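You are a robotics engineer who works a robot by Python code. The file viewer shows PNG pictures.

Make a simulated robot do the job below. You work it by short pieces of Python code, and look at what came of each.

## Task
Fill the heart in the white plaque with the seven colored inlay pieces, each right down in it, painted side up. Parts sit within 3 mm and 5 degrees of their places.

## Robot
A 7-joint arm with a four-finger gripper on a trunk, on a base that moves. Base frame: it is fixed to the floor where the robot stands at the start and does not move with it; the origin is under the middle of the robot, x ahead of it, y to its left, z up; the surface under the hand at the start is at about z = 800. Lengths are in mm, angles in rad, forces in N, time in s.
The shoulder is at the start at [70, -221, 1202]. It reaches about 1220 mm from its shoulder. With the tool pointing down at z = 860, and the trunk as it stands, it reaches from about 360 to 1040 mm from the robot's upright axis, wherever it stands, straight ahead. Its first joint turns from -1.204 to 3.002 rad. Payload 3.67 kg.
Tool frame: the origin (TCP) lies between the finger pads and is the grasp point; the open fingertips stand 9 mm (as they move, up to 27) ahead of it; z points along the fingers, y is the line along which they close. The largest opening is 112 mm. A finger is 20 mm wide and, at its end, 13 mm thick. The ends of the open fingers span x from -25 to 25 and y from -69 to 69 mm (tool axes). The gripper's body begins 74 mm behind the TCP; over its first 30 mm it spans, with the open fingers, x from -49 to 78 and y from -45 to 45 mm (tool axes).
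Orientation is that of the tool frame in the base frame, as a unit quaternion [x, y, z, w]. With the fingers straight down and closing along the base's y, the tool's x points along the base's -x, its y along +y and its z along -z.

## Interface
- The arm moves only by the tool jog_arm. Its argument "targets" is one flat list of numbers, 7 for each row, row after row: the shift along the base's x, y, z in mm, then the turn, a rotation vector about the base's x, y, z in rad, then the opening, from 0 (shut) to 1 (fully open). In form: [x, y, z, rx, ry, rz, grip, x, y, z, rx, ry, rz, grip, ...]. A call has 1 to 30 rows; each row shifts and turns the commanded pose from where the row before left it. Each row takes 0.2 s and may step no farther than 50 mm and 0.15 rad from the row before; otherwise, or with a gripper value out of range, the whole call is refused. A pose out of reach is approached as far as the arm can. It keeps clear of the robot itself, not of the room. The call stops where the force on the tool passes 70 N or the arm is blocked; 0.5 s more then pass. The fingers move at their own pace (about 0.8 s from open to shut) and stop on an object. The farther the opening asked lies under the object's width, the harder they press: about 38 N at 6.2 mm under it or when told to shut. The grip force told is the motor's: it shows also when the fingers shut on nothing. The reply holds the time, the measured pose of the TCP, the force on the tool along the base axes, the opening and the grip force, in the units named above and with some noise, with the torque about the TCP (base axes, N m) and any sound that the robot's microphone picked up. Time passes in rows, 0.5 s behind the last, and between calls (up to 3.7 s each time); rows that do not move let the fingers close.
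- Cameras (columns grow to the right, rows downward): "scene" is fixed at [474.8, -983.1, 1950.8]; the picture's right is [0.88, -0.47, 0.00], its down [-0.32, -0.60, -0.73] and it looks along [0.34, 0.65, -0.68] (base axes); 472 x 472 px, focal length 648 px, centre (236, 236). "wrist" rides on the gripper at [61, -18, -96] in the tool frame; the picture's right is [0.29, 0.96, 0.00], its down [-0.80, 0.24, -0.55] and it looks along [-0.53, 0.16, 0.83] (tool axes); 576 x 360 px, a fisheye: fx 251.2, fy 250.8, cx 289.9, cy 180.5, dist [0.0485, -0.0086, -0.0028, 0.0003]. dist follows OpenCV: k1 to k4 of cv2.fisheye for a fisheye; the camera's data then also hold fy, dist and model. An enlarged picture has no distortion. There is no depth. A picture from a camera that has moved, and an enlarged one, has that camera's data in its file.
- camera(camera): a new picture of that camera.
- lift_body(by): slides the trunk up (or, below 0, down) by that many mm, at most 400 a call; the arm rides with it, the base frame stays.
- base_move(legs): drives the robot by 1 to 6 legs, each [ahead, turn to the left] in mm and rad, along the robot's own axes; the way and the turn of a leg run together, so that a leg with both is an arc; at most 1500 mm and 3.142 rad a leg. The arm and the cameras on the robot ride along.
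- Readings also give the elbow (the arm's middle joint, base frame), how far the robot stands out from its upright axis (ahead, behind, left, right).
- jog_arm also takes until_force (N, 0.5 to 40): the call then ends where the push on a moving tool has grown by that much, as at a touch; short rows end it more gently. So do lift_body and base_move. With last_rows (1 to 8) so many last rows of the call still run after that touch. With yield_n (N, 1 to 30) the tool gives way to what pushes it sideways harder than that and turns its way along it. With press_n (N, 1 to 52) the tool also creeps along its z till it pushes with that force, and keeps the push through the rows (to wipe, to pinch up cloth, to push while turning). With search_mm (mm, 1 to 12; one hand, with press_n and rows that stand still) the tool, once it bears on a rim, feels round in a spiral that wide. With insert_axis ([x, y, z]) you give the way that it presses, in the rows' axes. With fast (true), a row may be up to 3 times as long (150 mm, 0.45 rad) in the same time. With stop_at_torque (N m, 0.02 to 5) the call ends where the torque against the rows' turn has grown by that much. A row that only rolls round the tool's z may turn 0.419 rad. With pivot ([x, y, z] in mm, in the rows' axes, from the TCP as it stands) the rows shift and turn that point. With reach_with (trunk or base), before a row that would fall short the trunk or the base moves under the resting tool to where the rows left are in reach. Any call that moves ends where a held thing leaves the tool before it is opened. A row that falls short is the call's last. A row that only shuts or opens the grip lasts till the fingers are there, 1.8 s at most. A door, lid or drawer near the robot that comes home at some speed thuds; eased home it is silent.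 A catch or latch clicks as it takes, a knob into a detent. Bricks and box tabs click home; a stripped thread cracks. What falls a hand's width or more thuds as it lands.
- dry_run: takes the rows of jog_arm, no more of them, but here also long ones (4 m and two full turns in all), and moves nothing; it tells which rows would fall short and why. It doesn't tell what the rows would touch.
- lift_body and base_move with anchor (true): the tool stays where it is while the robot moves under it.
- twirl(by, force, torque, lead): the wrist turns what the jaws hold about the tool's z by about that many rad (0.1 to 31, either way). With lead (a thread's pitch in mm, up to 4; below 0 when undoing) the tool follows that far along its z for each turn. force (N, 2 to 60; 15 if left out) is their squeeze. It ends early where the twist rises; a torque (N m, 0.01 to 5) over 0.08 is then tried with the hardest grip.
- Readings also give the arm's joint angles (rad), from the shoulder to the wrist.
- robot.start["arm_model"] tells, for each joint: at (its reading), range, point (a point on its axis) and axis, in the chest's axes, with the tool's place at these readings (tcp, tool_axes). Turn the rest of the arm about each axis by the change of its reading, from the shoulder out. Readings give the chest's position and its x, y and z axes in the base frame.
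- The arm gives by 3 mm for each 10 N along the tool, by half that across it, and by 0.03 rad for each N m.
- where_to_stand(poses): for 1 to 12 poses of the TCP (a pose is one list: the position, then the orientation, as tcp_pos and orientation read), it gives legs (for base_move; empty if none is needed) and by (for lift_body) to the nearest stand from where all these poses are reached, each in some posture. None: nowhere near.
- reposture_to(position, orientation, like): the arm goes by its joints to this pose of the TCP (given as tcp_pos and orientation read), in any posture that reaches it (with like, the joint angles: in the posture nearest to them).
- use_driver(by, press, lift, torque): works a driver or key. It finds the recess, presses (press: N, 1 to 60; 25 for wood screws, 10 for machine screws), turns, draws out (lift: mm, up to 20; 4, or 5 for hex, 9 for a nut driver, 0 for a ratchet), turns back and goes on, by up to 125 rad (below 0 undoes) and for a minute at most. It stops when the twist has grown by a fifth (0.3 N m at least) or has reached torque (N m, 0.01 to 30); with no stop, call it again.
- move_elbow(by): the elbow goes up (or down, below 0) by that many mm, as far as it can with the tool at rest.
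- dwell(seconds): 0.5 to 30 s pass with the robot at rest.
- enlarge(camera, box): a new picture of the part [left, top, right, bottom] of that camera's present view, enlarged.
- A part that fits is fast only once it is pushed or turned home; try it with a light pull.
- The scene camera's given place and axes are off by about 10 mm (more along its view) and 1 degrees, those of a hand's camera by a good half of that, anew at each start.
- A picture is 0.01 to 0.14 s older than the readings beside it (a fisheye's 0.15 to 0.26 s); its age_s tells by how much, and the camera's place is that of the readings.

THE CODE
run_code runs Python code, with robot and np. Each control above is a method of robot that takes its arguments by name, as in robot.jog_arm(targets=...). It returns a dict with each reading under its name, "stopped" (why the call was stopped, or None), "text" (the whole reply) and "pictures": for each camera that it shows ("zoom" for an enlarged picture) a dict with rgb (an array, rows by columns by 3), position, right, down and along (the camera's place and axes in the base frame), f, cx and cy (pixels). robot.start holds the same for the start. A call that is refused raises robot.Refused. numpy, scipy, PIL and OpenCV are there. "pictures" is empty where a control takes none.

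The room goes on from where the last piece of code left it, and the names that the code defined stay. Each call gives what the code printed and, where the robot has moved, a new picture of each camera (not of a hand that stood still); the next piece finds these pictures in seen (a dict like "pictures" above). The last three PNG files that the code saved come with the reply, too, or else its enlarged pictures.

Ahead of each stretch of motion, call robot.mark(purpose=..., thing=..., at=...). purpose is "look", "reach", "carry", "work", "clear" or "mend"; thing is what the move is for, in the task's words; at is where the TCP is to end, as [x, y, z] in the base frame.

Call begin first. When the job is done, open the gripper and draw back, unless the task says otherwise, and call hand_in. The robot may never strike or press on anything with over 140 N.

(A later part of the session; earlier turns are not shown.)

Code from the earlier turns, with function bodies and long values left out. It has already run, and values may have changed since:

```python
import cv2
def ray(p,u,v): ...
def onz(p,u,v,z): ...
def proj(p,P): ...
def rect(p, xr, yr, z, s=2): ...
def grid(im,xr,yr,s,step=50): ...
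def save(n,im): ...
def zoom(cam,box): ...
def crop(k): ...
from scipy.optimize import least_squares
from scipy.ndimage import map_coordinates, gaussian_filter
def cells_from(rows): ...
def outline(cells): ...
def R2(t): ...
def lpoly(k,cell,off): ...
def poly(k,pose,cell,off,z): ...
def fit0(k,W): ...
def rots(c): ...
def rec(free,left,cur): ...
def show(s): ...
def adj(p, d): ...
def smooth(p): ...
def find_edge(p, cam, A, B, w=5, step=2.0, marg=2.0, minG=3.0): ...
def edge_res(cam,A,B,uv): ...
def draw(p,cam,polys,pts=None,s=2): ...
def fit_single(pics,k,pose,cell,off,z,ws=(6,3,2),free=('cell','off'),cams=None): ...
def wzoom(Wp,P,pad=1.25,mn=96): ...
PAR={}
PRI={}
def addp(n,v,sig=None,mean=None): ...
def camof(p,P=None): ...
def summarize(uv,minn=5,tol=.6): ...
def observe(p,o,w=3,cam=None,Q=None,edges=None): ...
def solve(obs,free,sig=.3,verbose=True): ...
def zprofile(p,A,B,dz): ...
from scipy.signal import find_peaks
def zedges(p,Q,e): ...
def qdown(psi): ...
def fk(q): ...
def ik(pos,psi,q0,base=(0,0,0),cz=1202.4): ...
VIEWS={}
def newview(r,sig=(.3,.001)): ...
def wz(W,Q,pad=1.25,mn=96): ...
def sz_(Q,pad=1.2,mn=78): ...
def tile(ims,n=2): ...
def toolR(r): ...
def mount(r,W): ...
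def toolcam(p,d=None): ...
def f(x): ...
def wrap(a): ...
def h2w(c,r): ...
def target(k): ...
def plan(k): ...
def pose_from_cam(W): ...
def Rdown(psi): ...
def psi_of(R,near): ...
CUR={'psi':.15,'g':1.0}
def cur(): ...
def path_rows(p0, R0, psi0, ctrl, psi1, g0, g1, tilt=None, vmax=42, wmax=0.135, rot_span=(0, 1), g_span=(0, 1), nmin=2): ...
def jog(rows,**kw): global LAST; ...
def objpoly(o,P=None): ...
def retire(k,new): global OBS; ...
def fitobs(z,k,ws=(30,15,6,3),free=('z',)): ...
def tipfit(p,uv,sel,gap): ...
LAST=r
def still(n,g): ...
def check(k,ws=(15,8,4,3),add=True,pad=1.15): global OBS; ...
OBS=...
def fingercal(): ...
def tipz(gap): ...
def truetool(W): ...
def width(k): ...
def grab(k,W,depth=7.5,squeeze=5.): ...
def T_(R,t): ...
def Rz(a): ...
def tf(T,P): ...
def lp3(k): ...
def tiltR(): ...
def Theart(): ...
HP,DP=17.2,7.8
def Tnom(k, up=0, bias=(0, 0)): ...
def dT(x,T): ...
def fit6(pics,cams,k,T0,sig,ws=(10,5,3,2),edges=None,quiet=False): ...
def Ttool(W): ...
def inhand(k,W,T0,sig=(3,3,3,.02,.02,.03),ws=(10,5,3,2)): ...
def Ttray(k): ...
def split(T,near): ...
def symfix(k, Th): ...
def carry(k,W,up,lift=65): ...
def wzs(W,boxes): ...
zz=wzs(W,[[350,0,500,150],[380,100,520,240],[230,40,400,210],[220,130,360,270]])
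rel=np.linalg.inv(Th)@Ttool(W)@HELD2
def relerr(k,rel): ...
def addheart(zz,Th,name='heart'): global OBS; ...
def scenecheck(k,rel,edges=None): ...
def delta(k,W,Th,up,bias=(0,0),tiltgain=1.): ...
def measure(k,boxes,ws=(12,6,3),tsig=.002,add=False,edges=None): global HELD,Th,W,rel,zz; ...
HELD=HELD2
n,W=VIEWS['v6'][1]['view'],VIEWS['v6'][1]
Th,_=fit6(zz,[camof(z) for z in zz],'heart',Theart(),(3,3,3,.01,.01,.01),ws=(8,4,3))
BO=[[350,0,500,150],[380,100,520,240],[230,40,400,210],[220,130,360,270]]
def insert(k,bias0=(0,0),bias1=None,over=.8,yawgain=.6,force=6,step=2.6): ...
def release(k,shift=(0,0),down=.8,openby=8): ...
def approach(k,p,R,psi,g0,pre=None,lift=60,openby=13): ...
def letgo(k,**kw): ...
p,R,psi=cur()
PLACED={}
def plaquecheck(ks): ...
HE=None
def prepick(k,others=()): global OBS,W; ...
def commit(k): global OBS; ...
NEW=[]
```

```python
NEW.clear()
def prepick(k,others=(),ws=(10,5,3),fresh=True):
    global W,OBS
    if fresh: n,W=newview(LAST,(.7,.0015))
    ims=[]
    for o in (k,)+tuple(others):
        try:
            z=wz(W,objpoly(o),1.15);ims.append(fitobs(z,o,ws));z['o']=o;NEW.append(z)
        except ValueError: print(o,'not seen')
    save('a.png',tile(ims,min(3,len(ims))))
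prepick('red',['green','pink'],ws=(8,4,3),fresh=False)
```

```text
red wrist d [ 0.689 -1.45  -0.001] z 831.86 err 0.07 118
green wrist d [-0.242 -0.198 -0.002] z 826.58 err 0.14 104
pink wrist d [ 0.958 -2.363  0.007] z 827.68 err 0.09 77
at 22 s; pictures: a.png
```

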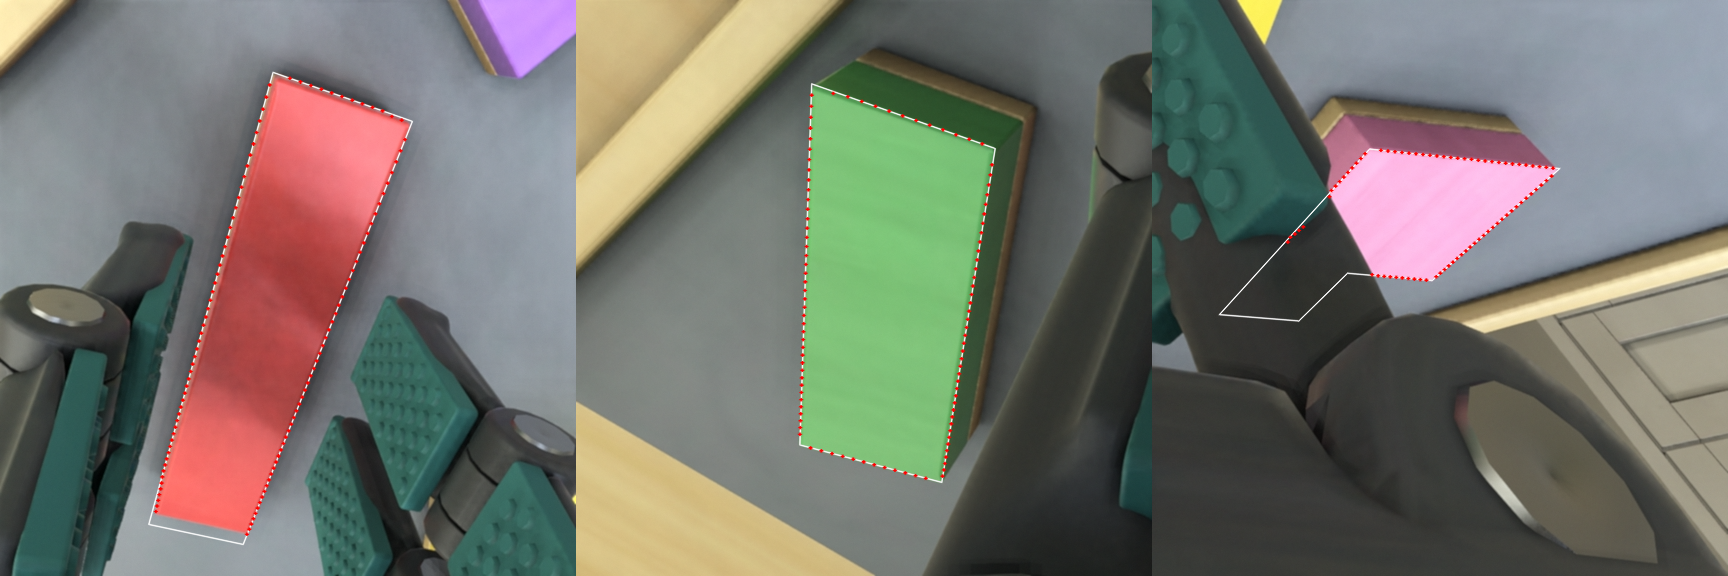

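```python
zr,zg,zp=NEW
dz=np.arange(3,-24,-.05)
def zedges(p,Q,e):
    pr=zprofile(p,Q[e],Q[(e+1)%len(Q)],dz);pr=gaussian_filter(pr,(3,0));g=np.linalg.norm(pr[8:]-pr[:-8],axis=1);pk,_=find_peaks(g,prominence=1.5)
    return [(float(round(dz[i+4],1)),int(g[i])) for i in pk]
def facing(cam,Q,e):
    t=Q[(e+1)%len(Q)]-Q[e];n=np.cross(t,nrm(Q));n/=np.linalg.norm(n);return n@(cam['position']-Q[e])
def nrm(Q):
    n=np.sum(np.cross(Q-Q[0],np.roll(Q,-1,0)-Q[0]),0);return n/np.linalg.norm(n)
for z in (zg,zp):
    for e in range(len(z['Q'])):
        fc_=facing(camof(z),z['Q'],e)
        if fc_>0: print(z['o'],e,round(fc_),zedges(z,z['Q'],e))
z=zoom('wrist',[280,30,376,126]);save('a.png',np.hstack([z['rgb'],zoom('wrist',[110,110,206,206])['rgb']]))
```

```text
green 2 43 [(2.2, 13), (0.1, 34), (-11.4, 10), (-12.9, 7), (-16.0, 5), (-18.4, 5)]
green 3 87 [(1.1, 31), (-0.0, 38), (-11.1, 32), (-12.1, 15), (-16.8, 14), (-17.9, 10)]
pink 3 148 [(0.0, 65), (-5.5, 2), (-11.2, 16), (-12.8, 12), (-17.9, 16)]
pink 4 181 [(1.0, 4), (-10.8, 3)]
at 22 s; pictures: a.png
```

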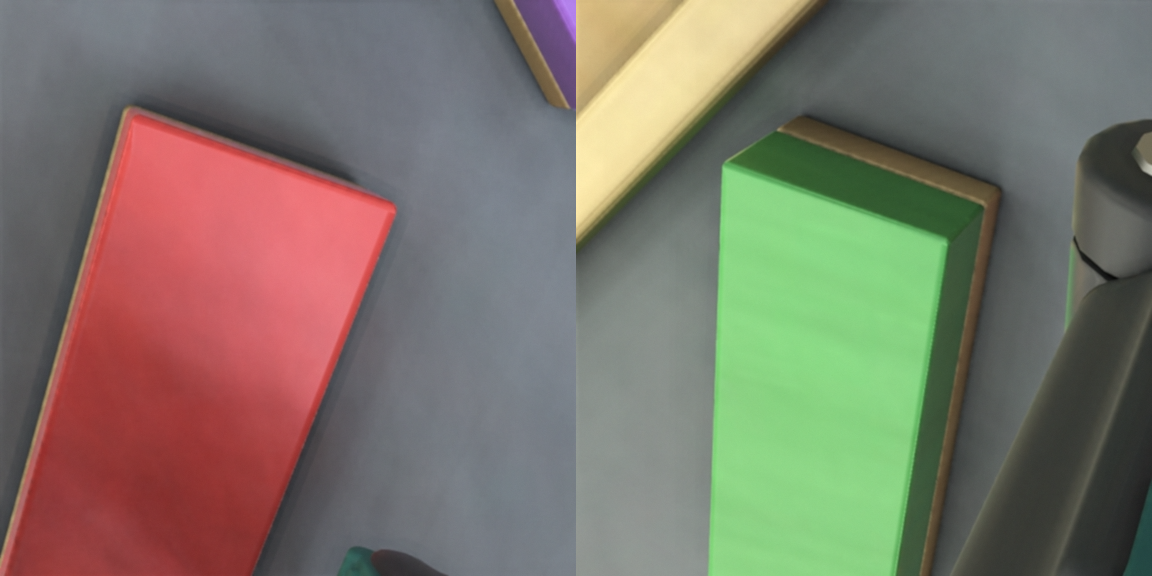

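```python
COL={'red':(205,60,60),'green':(70,150,70),'blue':(35,95,180),'purple':(145,85,200),'pink':(205,115,165),'yellow':(205,185,35),'orange':(205,110,35)}
def chroma_pic(p,k):
    key='_c'+k
    if key not in p:
        im=p['rgb'].astype(np.float32)+6;c=im/im.sum(2,keepdims=True)
        a=np.array(COL[k])+6.;a/=a.sum();wd=np.array([.415,.345,.24]);d=a-wd;s=(c-wd)@d/(d@d)
        s=np.clip(s,0,1.2)*100;p[key]={'rgb':None,'_s':np.repeat(gaussian_filter(s,.8)[...,None],3,2)/1.7}
    return p[key]
ZPAINT=-11.4
def fitp(pics,cams,k,T0,sig,ws=(10,5,3,2),quiet=False,skip=(),paint=True,mask=None):
    L=lp3(k);x=np.zeros(6);sig=np.array(sig,float);n=len(L)
    def seg(T,e,lv): return tf(T,np.array([L[e]+[0,0,lv],L[(e+1)%n]+[0,0,lv]]))
    for w in ws:
        T=dT(x,T0);Q=tf(T,L);ob=[]
        for p,c in zip(pics,cams):
            for e in range(n):
                if e in skip: continue
                if facing(c,Q,e)<=0: c_=[(p,0,w,1.)]
                else:
                    A,B=seg(T,e,0);A2,B2=seg(T,e,ZPAINT);sep=abs(edge_res(c,A,B,proj(c,(A2+B2)/2)[None])[0])
                    c_=[(chroma_pic(p,k),ZPAINT,w,.8)] if paint else []
                    if sep>2*w+2: c_.append((p,0,w,.35 if paint else .6))
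                for pp,lv,ww,wt in c_:
                    A,B=seg(T,e,lv);s=summarize(find_edge(pp,c,A,B,ww),tol=.8)
                    if s is not None: ob.append((p,c,e,lv,s[0],wt*min(1,np.sqrt(s[1]/12))))
        def f(x):
            T=dT(x,T0);r=np.concatenate([edge_res(c,*seg(T,e,lv),uv)*wt/.4 for p,c,e,lv,uv,wt in ob])
            return np.r_[np.sign(r)*np.sqrt(2*np.log1p(r*r/2)+1e-18),x/sig]
        s=least_squares(f,x,x_scale=sig);x=s.x
    T=dT(x,T0);Q=tf(T,L);res=[(e,int(lv),float(edge_res(c,*seg(T,e,lv),uv).mean().round(1))) for p,c,e,lv,uv,wt in ob]
    sd=np.sqrt(np.diag(np.linalg.inv(s.jac.T@s.jac)))
    if not quiet: print(k,'dx',x[:3].round(2),x[3:].round(4),'sd',sd[:3].round(2),sd[3:].round(4),res)
    return T,[draw(p,c,[Q],np.vstack([o[4] for o in ob if o[0] is p]+[np.zeros((1,2))]),s=1) for p,c in zip(pics,cams)]
def pose_seen(k,W,ws=(12,6,3,2)):
    z=wz(W,objpoly(k),1.2)
    T,ims=fitp([z],[camof(z)],k,Ttray(k),(4,4,2,.002,.002,.03),ws);return T,ims
Tr,ims=pose_seen('red',W);Tg,im2=pose_seen('green',W)
save('a.png',tile(ims+im2))
```

```text
red dx [ 0.09  0.42 -0.24] [ 0.0004 -0.      0.0004] sd [0.07 0.08 0.18] [0.002  0.002  0.0022] [(0, 0, -0.2), (1, -11, 0.1), (2, -11, -0.5), (3, 0, 0.1)]
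green dx [0.16 0.05 0.28] [-0.0004  0.0004 -0.0025] sd [0.2  0.07 0.22] [0.0019 0.0018 0.0019] [(0, 0, 0.2), (1, 0, -0.1), (2, -11, 0.3), (2, 0, 0.0), (3, -11, -0.2), (3, 0, 1.5)]
at 22 s; pictures: a.png
```

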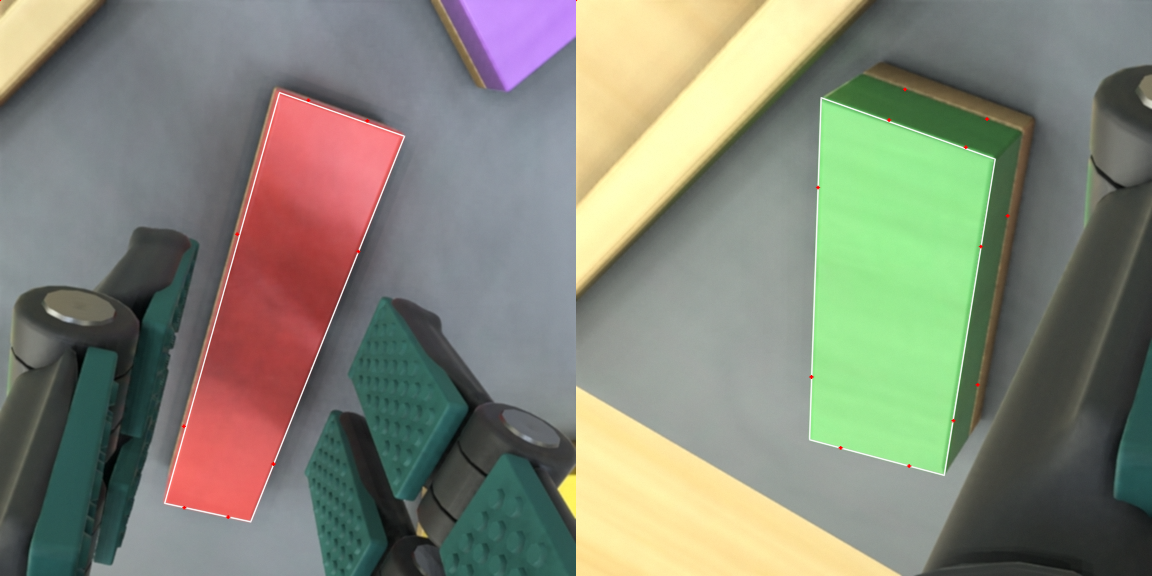

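```python
NEW.clear()
def grab2(k,W,T,depth=7.6,squeeze=5.):
    p,R,psi=truetool(W);old=PAR['p_'+k].copy()
    PAR['p_'+k]=np.r_[T[:2,3],old[2]+wrap(np.arctan2(T[1,0],T[0,0])-old[2])];g,ps,_,_,_=plan(k);PAR['p_'+k]=old
    tg=np.r_[g,T[2,3]-depth+tipz(width(k))]
    print('from',p.round(2),round(psi,4),'to',tg.round(2),round(ps,4))
    rows=path_rows(p,R,psi,[np.r_[g,p[2]-5],tg],ps,CUR['g'],CUR['g'],vmax=10,nmin=3,rot_span=(0,.7));gc=(width(k)-squeeze)/112
    robot.mark(purpose='reach',thing=k+' inlay piece',at=tg.tolist())
    return jog(np.vstack([rows,still(1,CUR['g']),still(3,gc)]))
def inhand(k,W,T0,sig=(3,3,3,.002,.002,.03),ws=(10,5,3,2),**kw):
    z=wz(W,tf(Ttool(W)@T0,lp3(k)),1.15)
    T,ims=fitp([z],[toolcam(z)],k,T0,sig,ws,**kw)
    print(' in hand',T[:3,3].round(2),'normal',T[:3,2].round(4));return T,ims
def aftergrab(k,**kw):
    global W,HELD
    n,W=newview(LAST,(.7,.0015));T0=np.linalg.inv(Ttool(W))@Ttray(k)
    HELD,ims=inhand(k,W,T0,ws=(14,7,3,2),**kw);HELD=symfix(k,HELD)
    print('fingertips under the top by',round(tipz(LAST['finger_gap'])-HELD[2,3],2))
    zs=sz_(objpoly(k),mn=60);save('a.png',tile(ims+[zs['rgb']]))
r=grab2('red',W,Tr);aftergrab('red')
```

```text
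from [876.21  97.99 865.26] 0.8428 to [876.2  100.37 844.94] 0.8428
t 24.6 tcp [874.7, 100.6, 844.1] cam-tcp [873.49 100.7  844.63] psi 0.8423 lean [-0.0047  0.0039] F [-0.1, 0.9, 2.9] T [-0.04, 0.02, -0.01] gap 27.4 23.2 stop None j7 -2.384
['mean force: [0.01, 0.23, 0.51]', "joints allow a turn about the tool's z of: [6.109, -0.524]"]
red dx [1.26 2.46 1.05] [-0.0001 -0.0002  0.0012] sd [0.07 0.08 0.15] [0.002  0.0019 0.0019] [(0, 0, -0.1), (1, -11, 0.0), (2, -11, -0.4), (3, 0, 0.0)]
 in hand [-0.04  0.   19.63] normal [ 0.0062 -0.0003 -1.    ]
fingertips under the top by 7.11
at 25 s; pictures: scene, wrist, a.png
```

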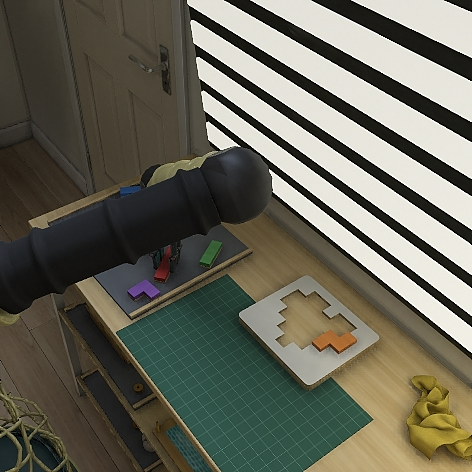

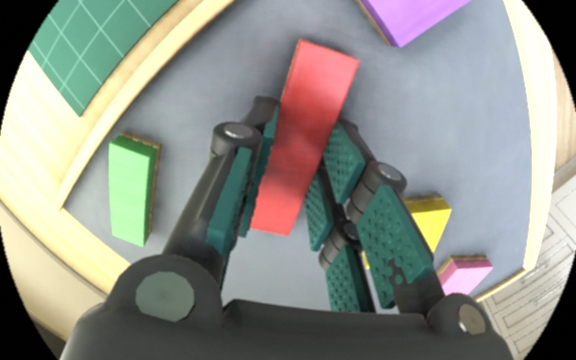

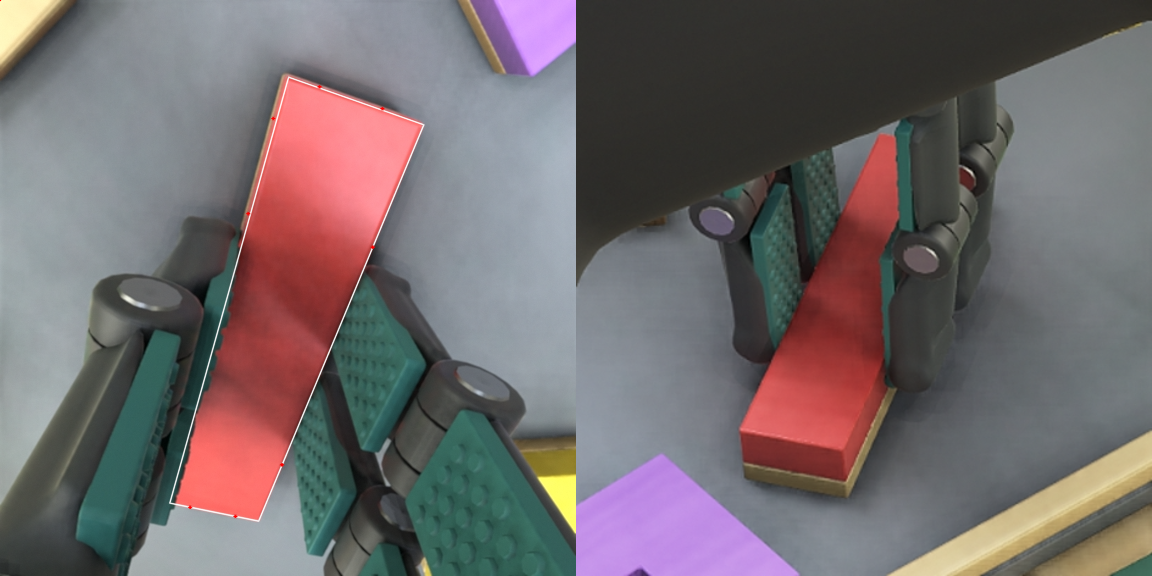

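```python
def flat(T):
    a=np.arctan2(T[1,0],T[0,0]);return T_(Rz(a)@np.diag([1.,-1,-1]),T[:3,3])
def aftergrab(k,fresh=True,**kw):
    global W,HELD,TOOLV
    if fresh: n,W=newview(LAST,(1,.002))
    T0=flat(np.linalg.inv(Ttool(W))@Ttray(k))
    H,ims=inhand(k,W,T0,ws=(14,7,3,2),**kw);TOOLV=Ttray(k)@np.linalg.inv(H);HELD=symfix(k,H)
    print('fingertips under the top by',round(tipz(LAST['finger_gap'])-HELD[2,3],2),'tool by sight',TOOLV[:3,3].round(2))
    zs=sz_(objpoly(k),mn=60);save('a.png',tile(ims+[zs['rgb']]))
def carry(k,up,lift=65,bias=(0,0)):
    p,R=TOOLV[:3,3],TOOLV[:3,:3];psi=psi_of(R,CUR['psi'])
    tg,ps,e=split(Theart()@Tnom(k,up,bias)@np.linalg.inv(HELD),plan(k)[3])
    h=max(p[2],tg[2]-25)+lift
    rows=path_rows(p,R,psi,[np.r_[p[:2],h],np.r_[p[:2],h],np.r_[tg[:2],h+5],np.r_[tg[:2],h+5],np.r_[tg[:2],tg[2]+20],tg],ps,CUR['g'],CUR['g'],tilt=e,rot_span=(.06,.9),vmax=45)
    rows=np.vstack([rows,still(2,CUR['g'])]);print(len(rows),'rows; to',tg.round(2),round(ps,4),e.round(4));print(rows[-6:-2,:6].round(2))
    t=robot.dry_run(targets=rows.ravel().tolist())['text']
    if 'every row is in reach' not in t: print(t);return None
    robot.mark(purpose='carry',thing=k+' inlay piece',at=(tg-[0,0,up]).tolist())
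    CUR['psi']=ps;return jog(rows)
def autoboxes(W,size=140):
    Q=objpoly('heart');mid=(Q+np.roll(Q,-1,0))/2;uv=proj(camof(W),mid)
    ok=(uv[:,0]>25)&(uv[:,0]<550)&(uv[:,1]>0)&(uv[:,1]<290);uv=uv[ok];B=[]
    while len(uv) and len(B)<5:
        best=None
        for c in [(x,y) for x in range(90,490,15) for y in range(size//2,300-size//2+30,15)]:
            m=(np.abs(uv-c)<size/2-12).all(1)
            if best is None or m.sum()>best[0].sum(): best=(m,c)
        if best[0].sum()==0: break
        c=best[1];B.append([c[0]-size//2,c[1]-size//2,c[0]+size//2,c[1]+size//2]);uv=uv[~best[0]]
    return B
def measure(k,ws=(22,10,5,3),tsig=.002,edges=None,fresh=True,T0=None,**kw):
    global HELD,W,Th,rel,zz
    if fresh: n,W=newview(LAST,(1,.002))
    HELD,im0=inhand(k,W,HELD,sig=(2,2,2,tsig,tsig,.03),ws=(6,3,2),**kw)
    zz=wzs(W,autoboxes(W))
    Th,ims=fit6(zz,[camof(z) for z in zz],'heart',Theart() if T0 is None else T0,(3,3,3,.004,.004,.01),ws=ws,edges=edges)
    rel=np.linalg.inv(Th)@Ttool(W)@HELD;relerr(k,rel)
    save('a.png',tile(im0+ims,3))
aftergrab('red',fresh=False)
r=carry('red',DP+4)
measure('red')
```

```text
red dx [1.21 2.43 0.78] [-0.0002 -0.0005  0.0006] sd [0.07 0.08 0.16] [0.002  0.0019 0.0018] [(0, 0, -0.2), (1, -11, 0.0), (2, -11, -0.5), (3, 0, 0.1)]
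 in hand [-0.09 -0.03 19.35] normal [ 0.0005 -0.0002 -1.    ]
fingertips under the top by 7.39 tool by sight [876.04  99.91 845.39]
14 rows; to [1050.08 -230.8   862.69] 0.1639 [-0.0028  0.0142  0.    ]
[[ 20.   -38.    -2.96  -0.     0.    -0.08]
 [ 19.6  -37.25  -8.5   -0.     0.    -0.08]
 [  8.95 -17.01 -22.21   0.     0.     0.  ]
 [  0.15  -0.28 -11.73   0.     0.     0.  ]]
t 28.1 tcp [1049.0, -230.8, 861.0] cam-tcp [1047.18 -228.65  863.45] psi 0.1674 lean [-0.004   0.0184] F [0.3, -0.3, 0.2] T [-0.01, -0.01, 0.0] gap 27.4 22.9 stop None j7 -2.468
['mean force: [-0.09, 0.09, -0.49]', "joints allow a turn about the tool's z of: [6.109, -0.524]"]
red dx [-0.08 -0.11 -0.07] [ 0.0001  0.     -0.0013] sd [0.07 0.09 0.16] [0.002  0.002  0.0022] [(1, 0, 0.0), (2, 0, -0.0), (3, -11, 0.0)]
 in hand [-0.16 -0.14 19.28] normal [ 0.0005 -0.0001 -1.    ]
heart dx [-1.15  1.31  1.05] [0.001  0.0012 0.0011] sd [0.02 0.02 0.05] [0.0006 0.0007 0.0002] med 0.13 edges 21
red off its place (u,v,up) [-1.07 -1.63 11.5 ] turn [-0.0033 -0.0018  0.0036]
at 28 s; pictures: scene, wrist, a.png
```

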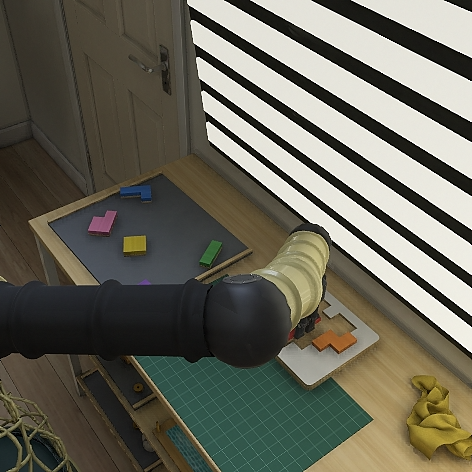

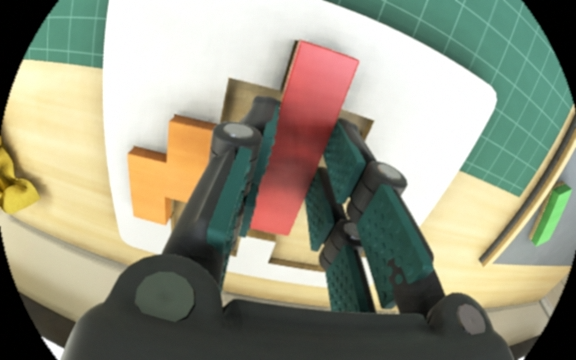

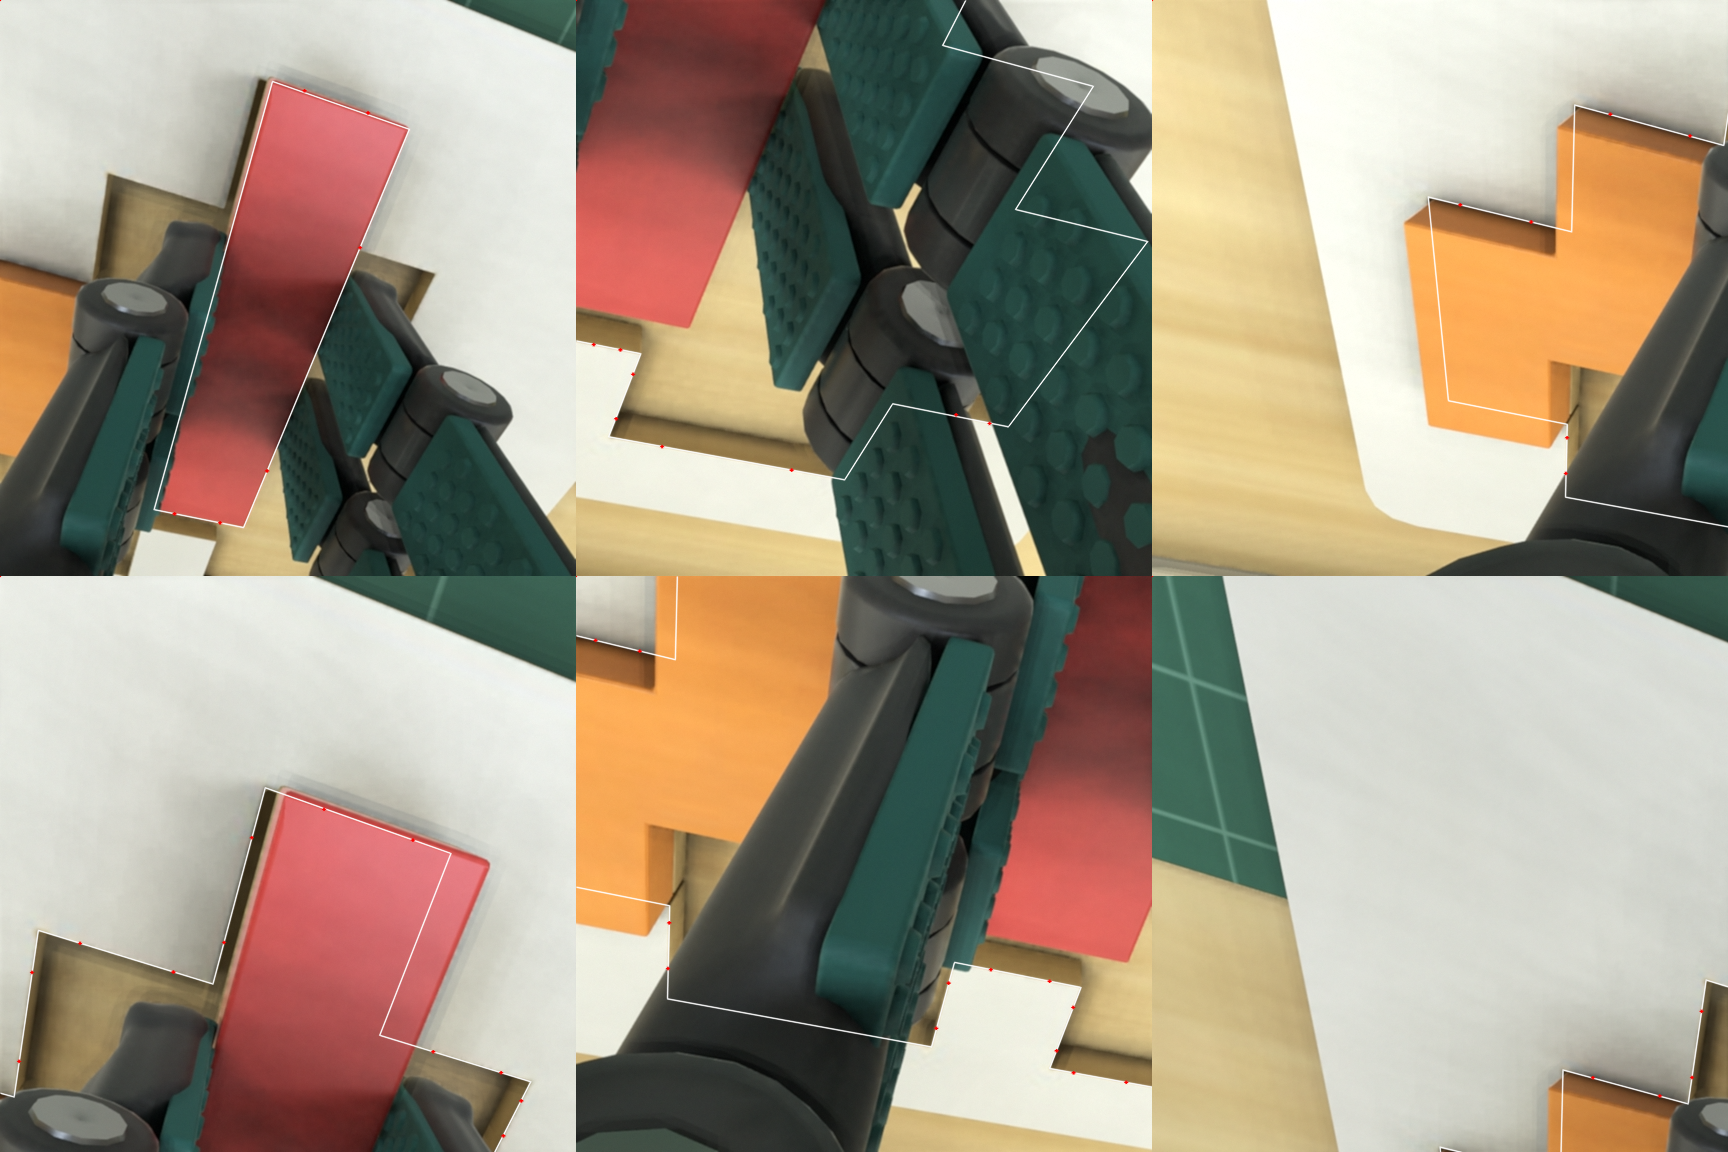

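```python
def trim(k,up,bias=(0,0),rotgain=.7):
    d=delta(k,W,Th,up,bias);d[3:]*=rotgain;print('trim',d.round(3));g=CUR['g']
    return jog(np.vstack([np.r_[d,g],still(2,g)]))
r=trim('red',DP+1.8,(0,.6));measure('red')
```

```text
trim [ 2.286 -0.737 -1.933  0.002 -0.002 -0.003]
t 28.8 tcp [1050.3, -230.3, 859.0] cam-tcp [1049.81 -228.81  860.37] psi 0.1663 lean [-0.004   0.0163] F [0.5, 0.6, 0.1] T [-0.02, -0.05, -0.03] gap 27.4 23.0 stop None j7 -2.473
['mean force: [0.19, -0.1, -0.56]', "joints allow a turn about the tool's z of: [6.109, -0.524]"]
red dx [ 0.   -0.01  0.01] [0.     0.     0.0003] sd [0.07 0.09 0.16] [0.002  0.002  0.0023] [(1, 0, -0.0), (2, 0, -0.0), (3, -11, 0.0)]
 in hand [-0.16 -0.15 19.28] normal [ 0.0005 -0.0001 -1.    ]
heart dx [-0.75  0.95 -0.05] [ 0.0013 -0.0013 -0.0002] sd [0.02 0.02 0.05] [0.0007 0.0007 0.0003] med 0.16 edges 18
red off its place (u,v,up) [-0.82  0.73  9.66] turn [-0.0038 -0.002   0.0036]
at 29 s; pictures: scene, wrist, a.png
```

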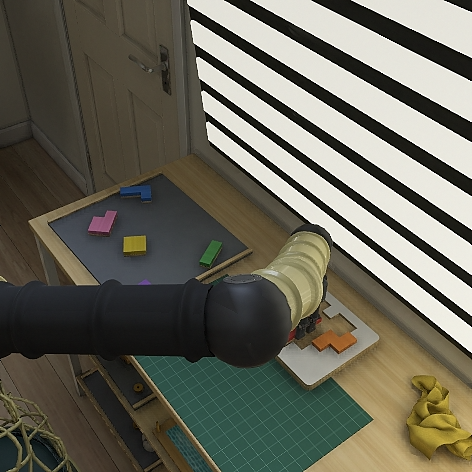

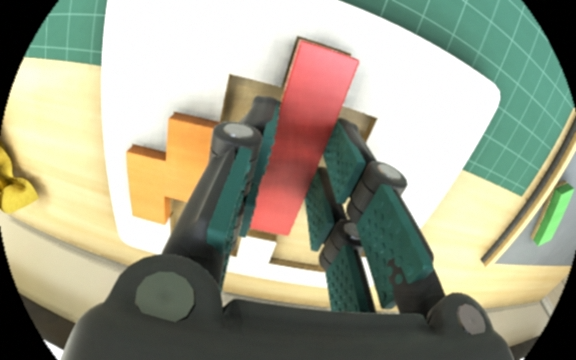

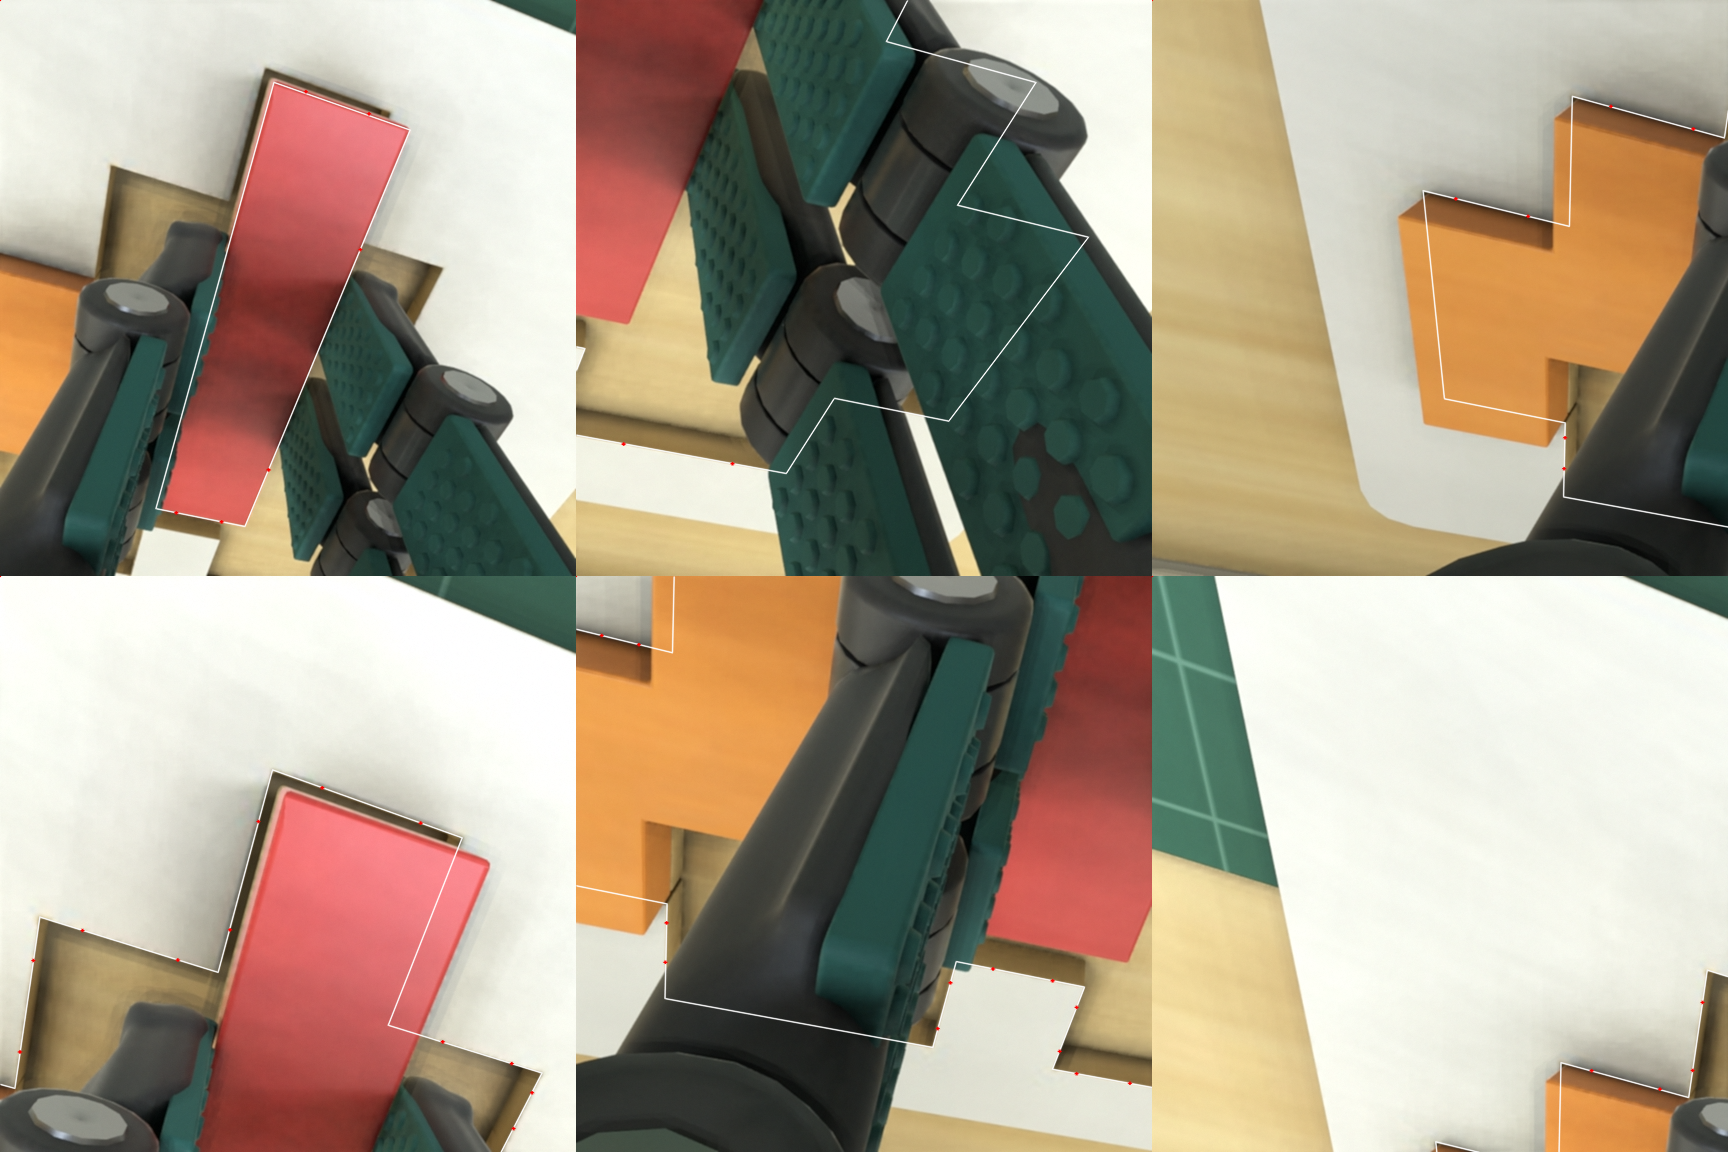

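```python
def insert(k,bias0=(0,0),bias1=None,over=1.0,yawgain=.6,force=6,step=2.6,first=.3):
    up=rel[2,3]-Tnom(k)[2,3];g=CUR['g'];bias1=bias0 if bias1 is None else bias1
    d=delta(k,W,Th,up-first,bias0);d[3:]*=yawgain;print('first row',d.round(3))
    rest=up-first+over;n=int(np.ceil(rest/step));nz=Th[:3,2]
    rows=[np.r_[d,g]]+[np.r_[-nz*rest/n,0,0,0,g] for i in range(n)]
    rows[-1][:3]+=Th[:3,:2]@(np.array(bias1)-bias0)
    return jog(np.vstack([rows,still(2,g)]),until_force=force)
r=insert('red',(0,.6),(0,.1));measure('red')
```

```text
first row [-0.065 -0.885 -0.298  0.002 -0.002 -0.002]
t 30.4 tcp [1050.1, -231.6, 849.8] cam-tcp [1049.56 -229.94  851.47] psi 0.1576 lean [-0.0075  0.0163] F [-0.7, 1.0, 2.4] T [0.03, 0.23, -0.01] gap 27.4 22.7 stop None j7 -2.461
['mean force: [0.41, -0.27, 3.22]', "joints allow a turn about the tool's z of: [6.109, -0.524]"]
red dx [-0.01  0.14  0.28] [-0.0002 -0.0005  0.0013] sd [0.07 0.09 0.16] [0.002  0.002  0.0024] [(0, -11, -2.3), (1, 0, 0.1), (2, 0, -0.2), (3, -11, 0.0)]
 in hand [-0.17 -0.01 19.57] normal [ 0.001  -0.0003 -1.    ]
heart dx [-0.89  1.12 -0.1 ] [ 0.0002  0.0022 -0.0008] sd [0.02 0.02 0.04] [0.0008 0.0006 0.0004] med 0.27 edges 19
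red off its place (u,v,up) [0.41 0.47 0.37] turn [-0.0001 -0.0048 -0.0058]
at 30 s; pictures: scene, wrist, a.png
```

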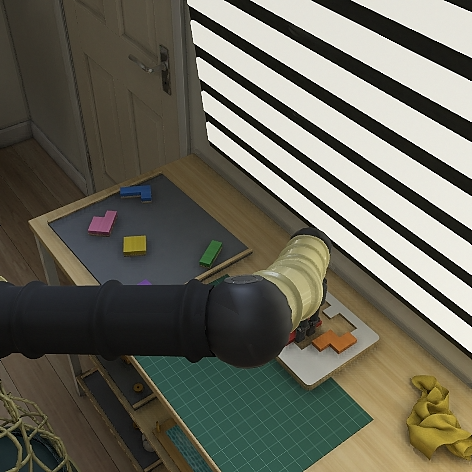

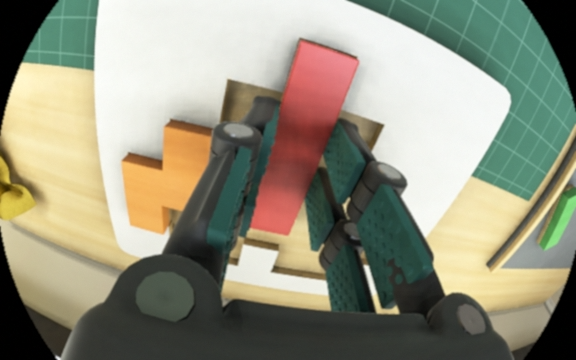

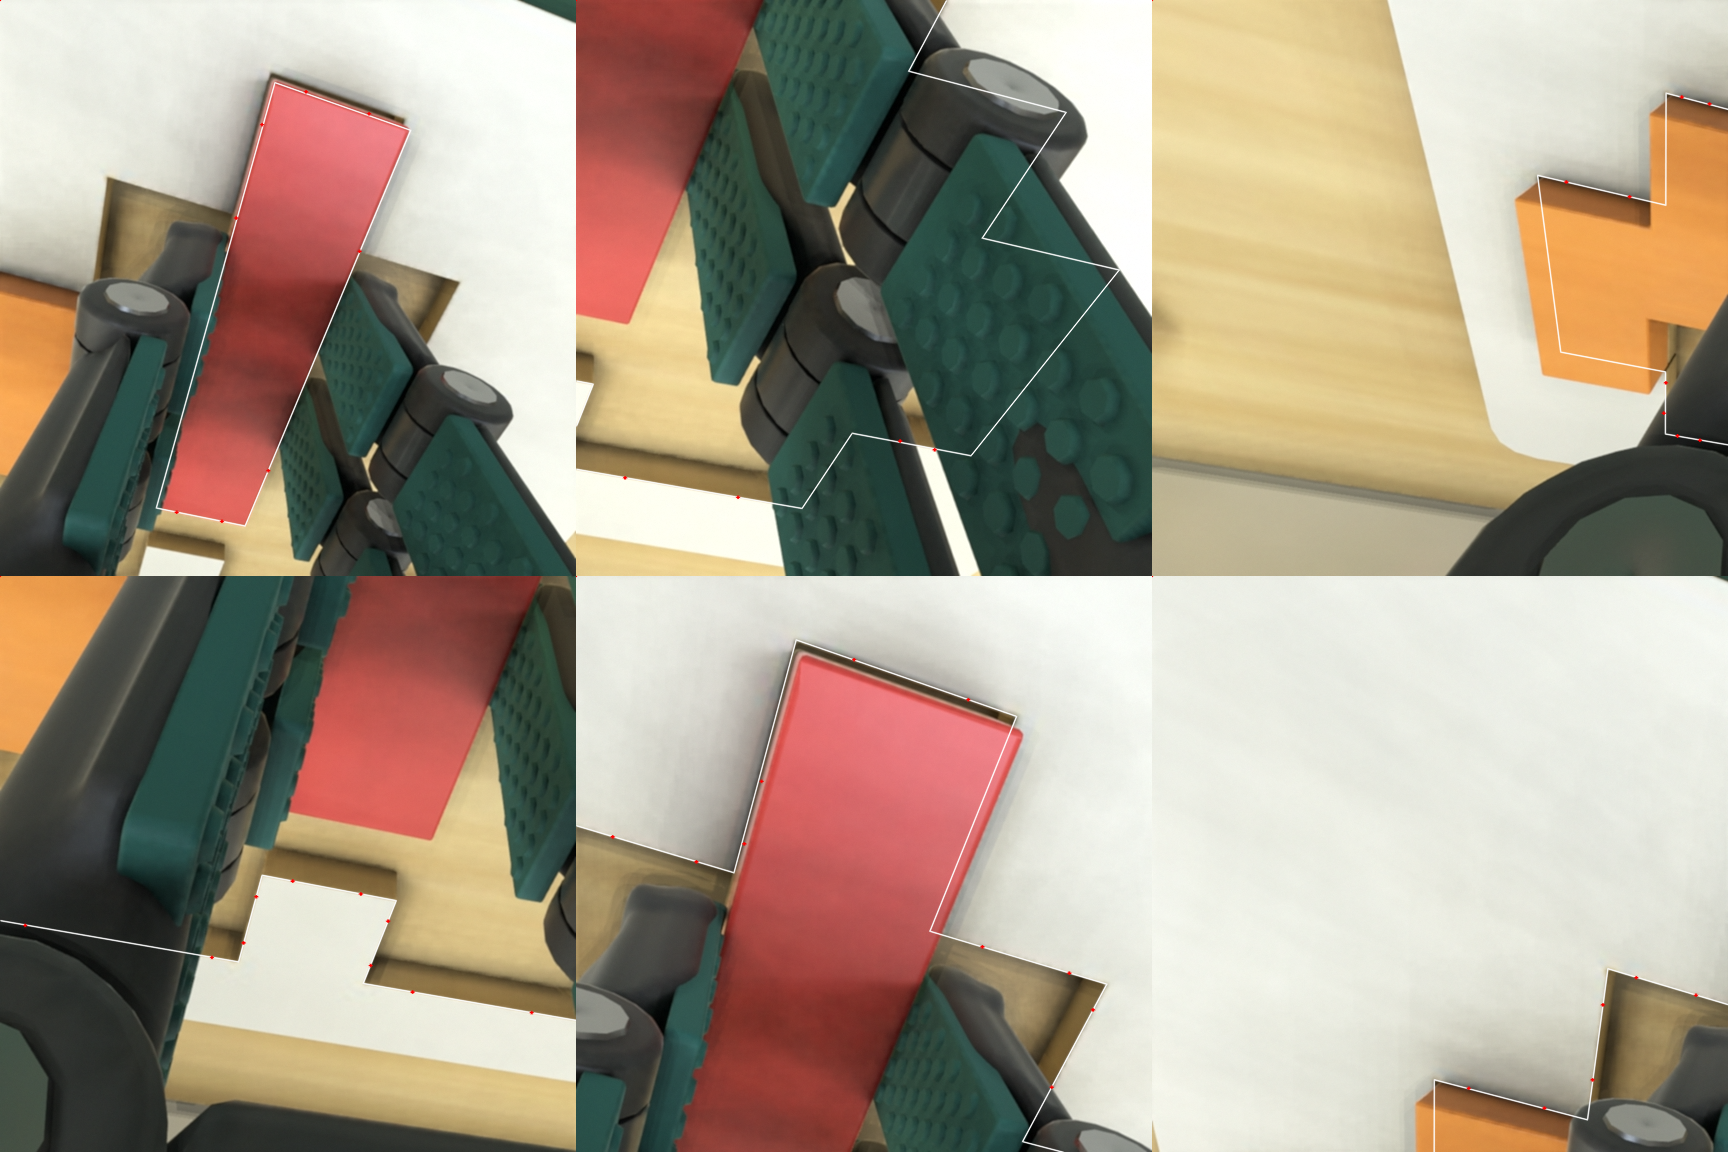

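```python
def letgo(k,shift=(0,0),down=.3,yaw=0,openby=8):
    g=CUR['g'];go=(width(k)+openby)/112
    row=np.r_[Th[:3,:2]@np.array(shift)-Th[:3,2]*down,0,0,yaw,g]
    robot.mark(purpose='clear',thing=k+' inlay piece',at=truetool(W)[0].tolist())
    return jog(np.vstack([row,still(1,g),still(2,go)])),Theart()@np.linalg.inv(Th)@Ttool(W)
def leave_to(k,Tv,**kw):
    return approach(k,Tv[:3,3],Tv[:3,:3],psi_of(Tv[:3,:3],CUR['psi']),CUR['g'],**kw)
r,Tv=letgo('red',shift=(-.9,-.7),down=0,yaw=.006)
r=leave_to('green',Tv,openby=12)
plaquecheck(['orange','red'])
n,W=newview(LAST,(1,.002));Tg,ims=pose_seen('green',W,ws=(16,8,4,2))
zs=sz_(objpoly('green'),mn=70);save('a.png',tile(ims+[zs['rgb']]))
```

```text
t 31.7 tcp [1050.7, -231.2, 848.7] cam-tcp [1049.89 -229.99  849.  ] psi 0.1653 lean [-0.0021  0.0095] F [-0.5, -0.7, 0.1] T [-0.01, 0.03, -0.01] gap 34.7 0.0 stop None j7 -2.464
['mean force: [0.12, 0.01, 0.75]', "joints allow a turn about the tool's z of: [6.109, -0.524]"]
13 rows; to [996.83  70.74 854.63] -0.8538
t 34.9 tcp [996.9, 70.7, 851.0] cam-tcp [995.65  71.71 850.99] psi -0.8417 lean [ 0.0038 -0.0022] F [0.0, -0.2, -0.7] T [-0.02, 0.04, 0.02] gap 95.1 0.1 stop None j7 -1.037
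['mean force: [-0.16, 0.0, -0.06]', "joints allow a turn about the tool's z of: [4.538, -1.92]"]
heart dx [-0.07 -0.04  0.  ] [-0.     -0.0001 -0.0005] sd [0.02 0.02 0.01] [0.0002 0.0003 0.0003] med 0.03 edges 56
orange off its place (u,v,up) [-0.07 -0.17 -0.  ] turn [-0.      0.      0.0003]
red off its place (u,v,up) [-0.09  0.25  0.  ] turn [-0.0001 -0.      0.0033]
green dx [-0.74 -0.03 -1.03] [-0.0003  0.0002 -0.0012] sd [0.08 0.06 0.15] [0.002  0.002  0.0023] [(0, 0, 0.2), (1, 0, -0.1), (2, -11, 0.2), (2, 0, 0.2), (3, 0, -0.4)]
at 35 s; pictures: scene, wrist, b.png, a.png
```

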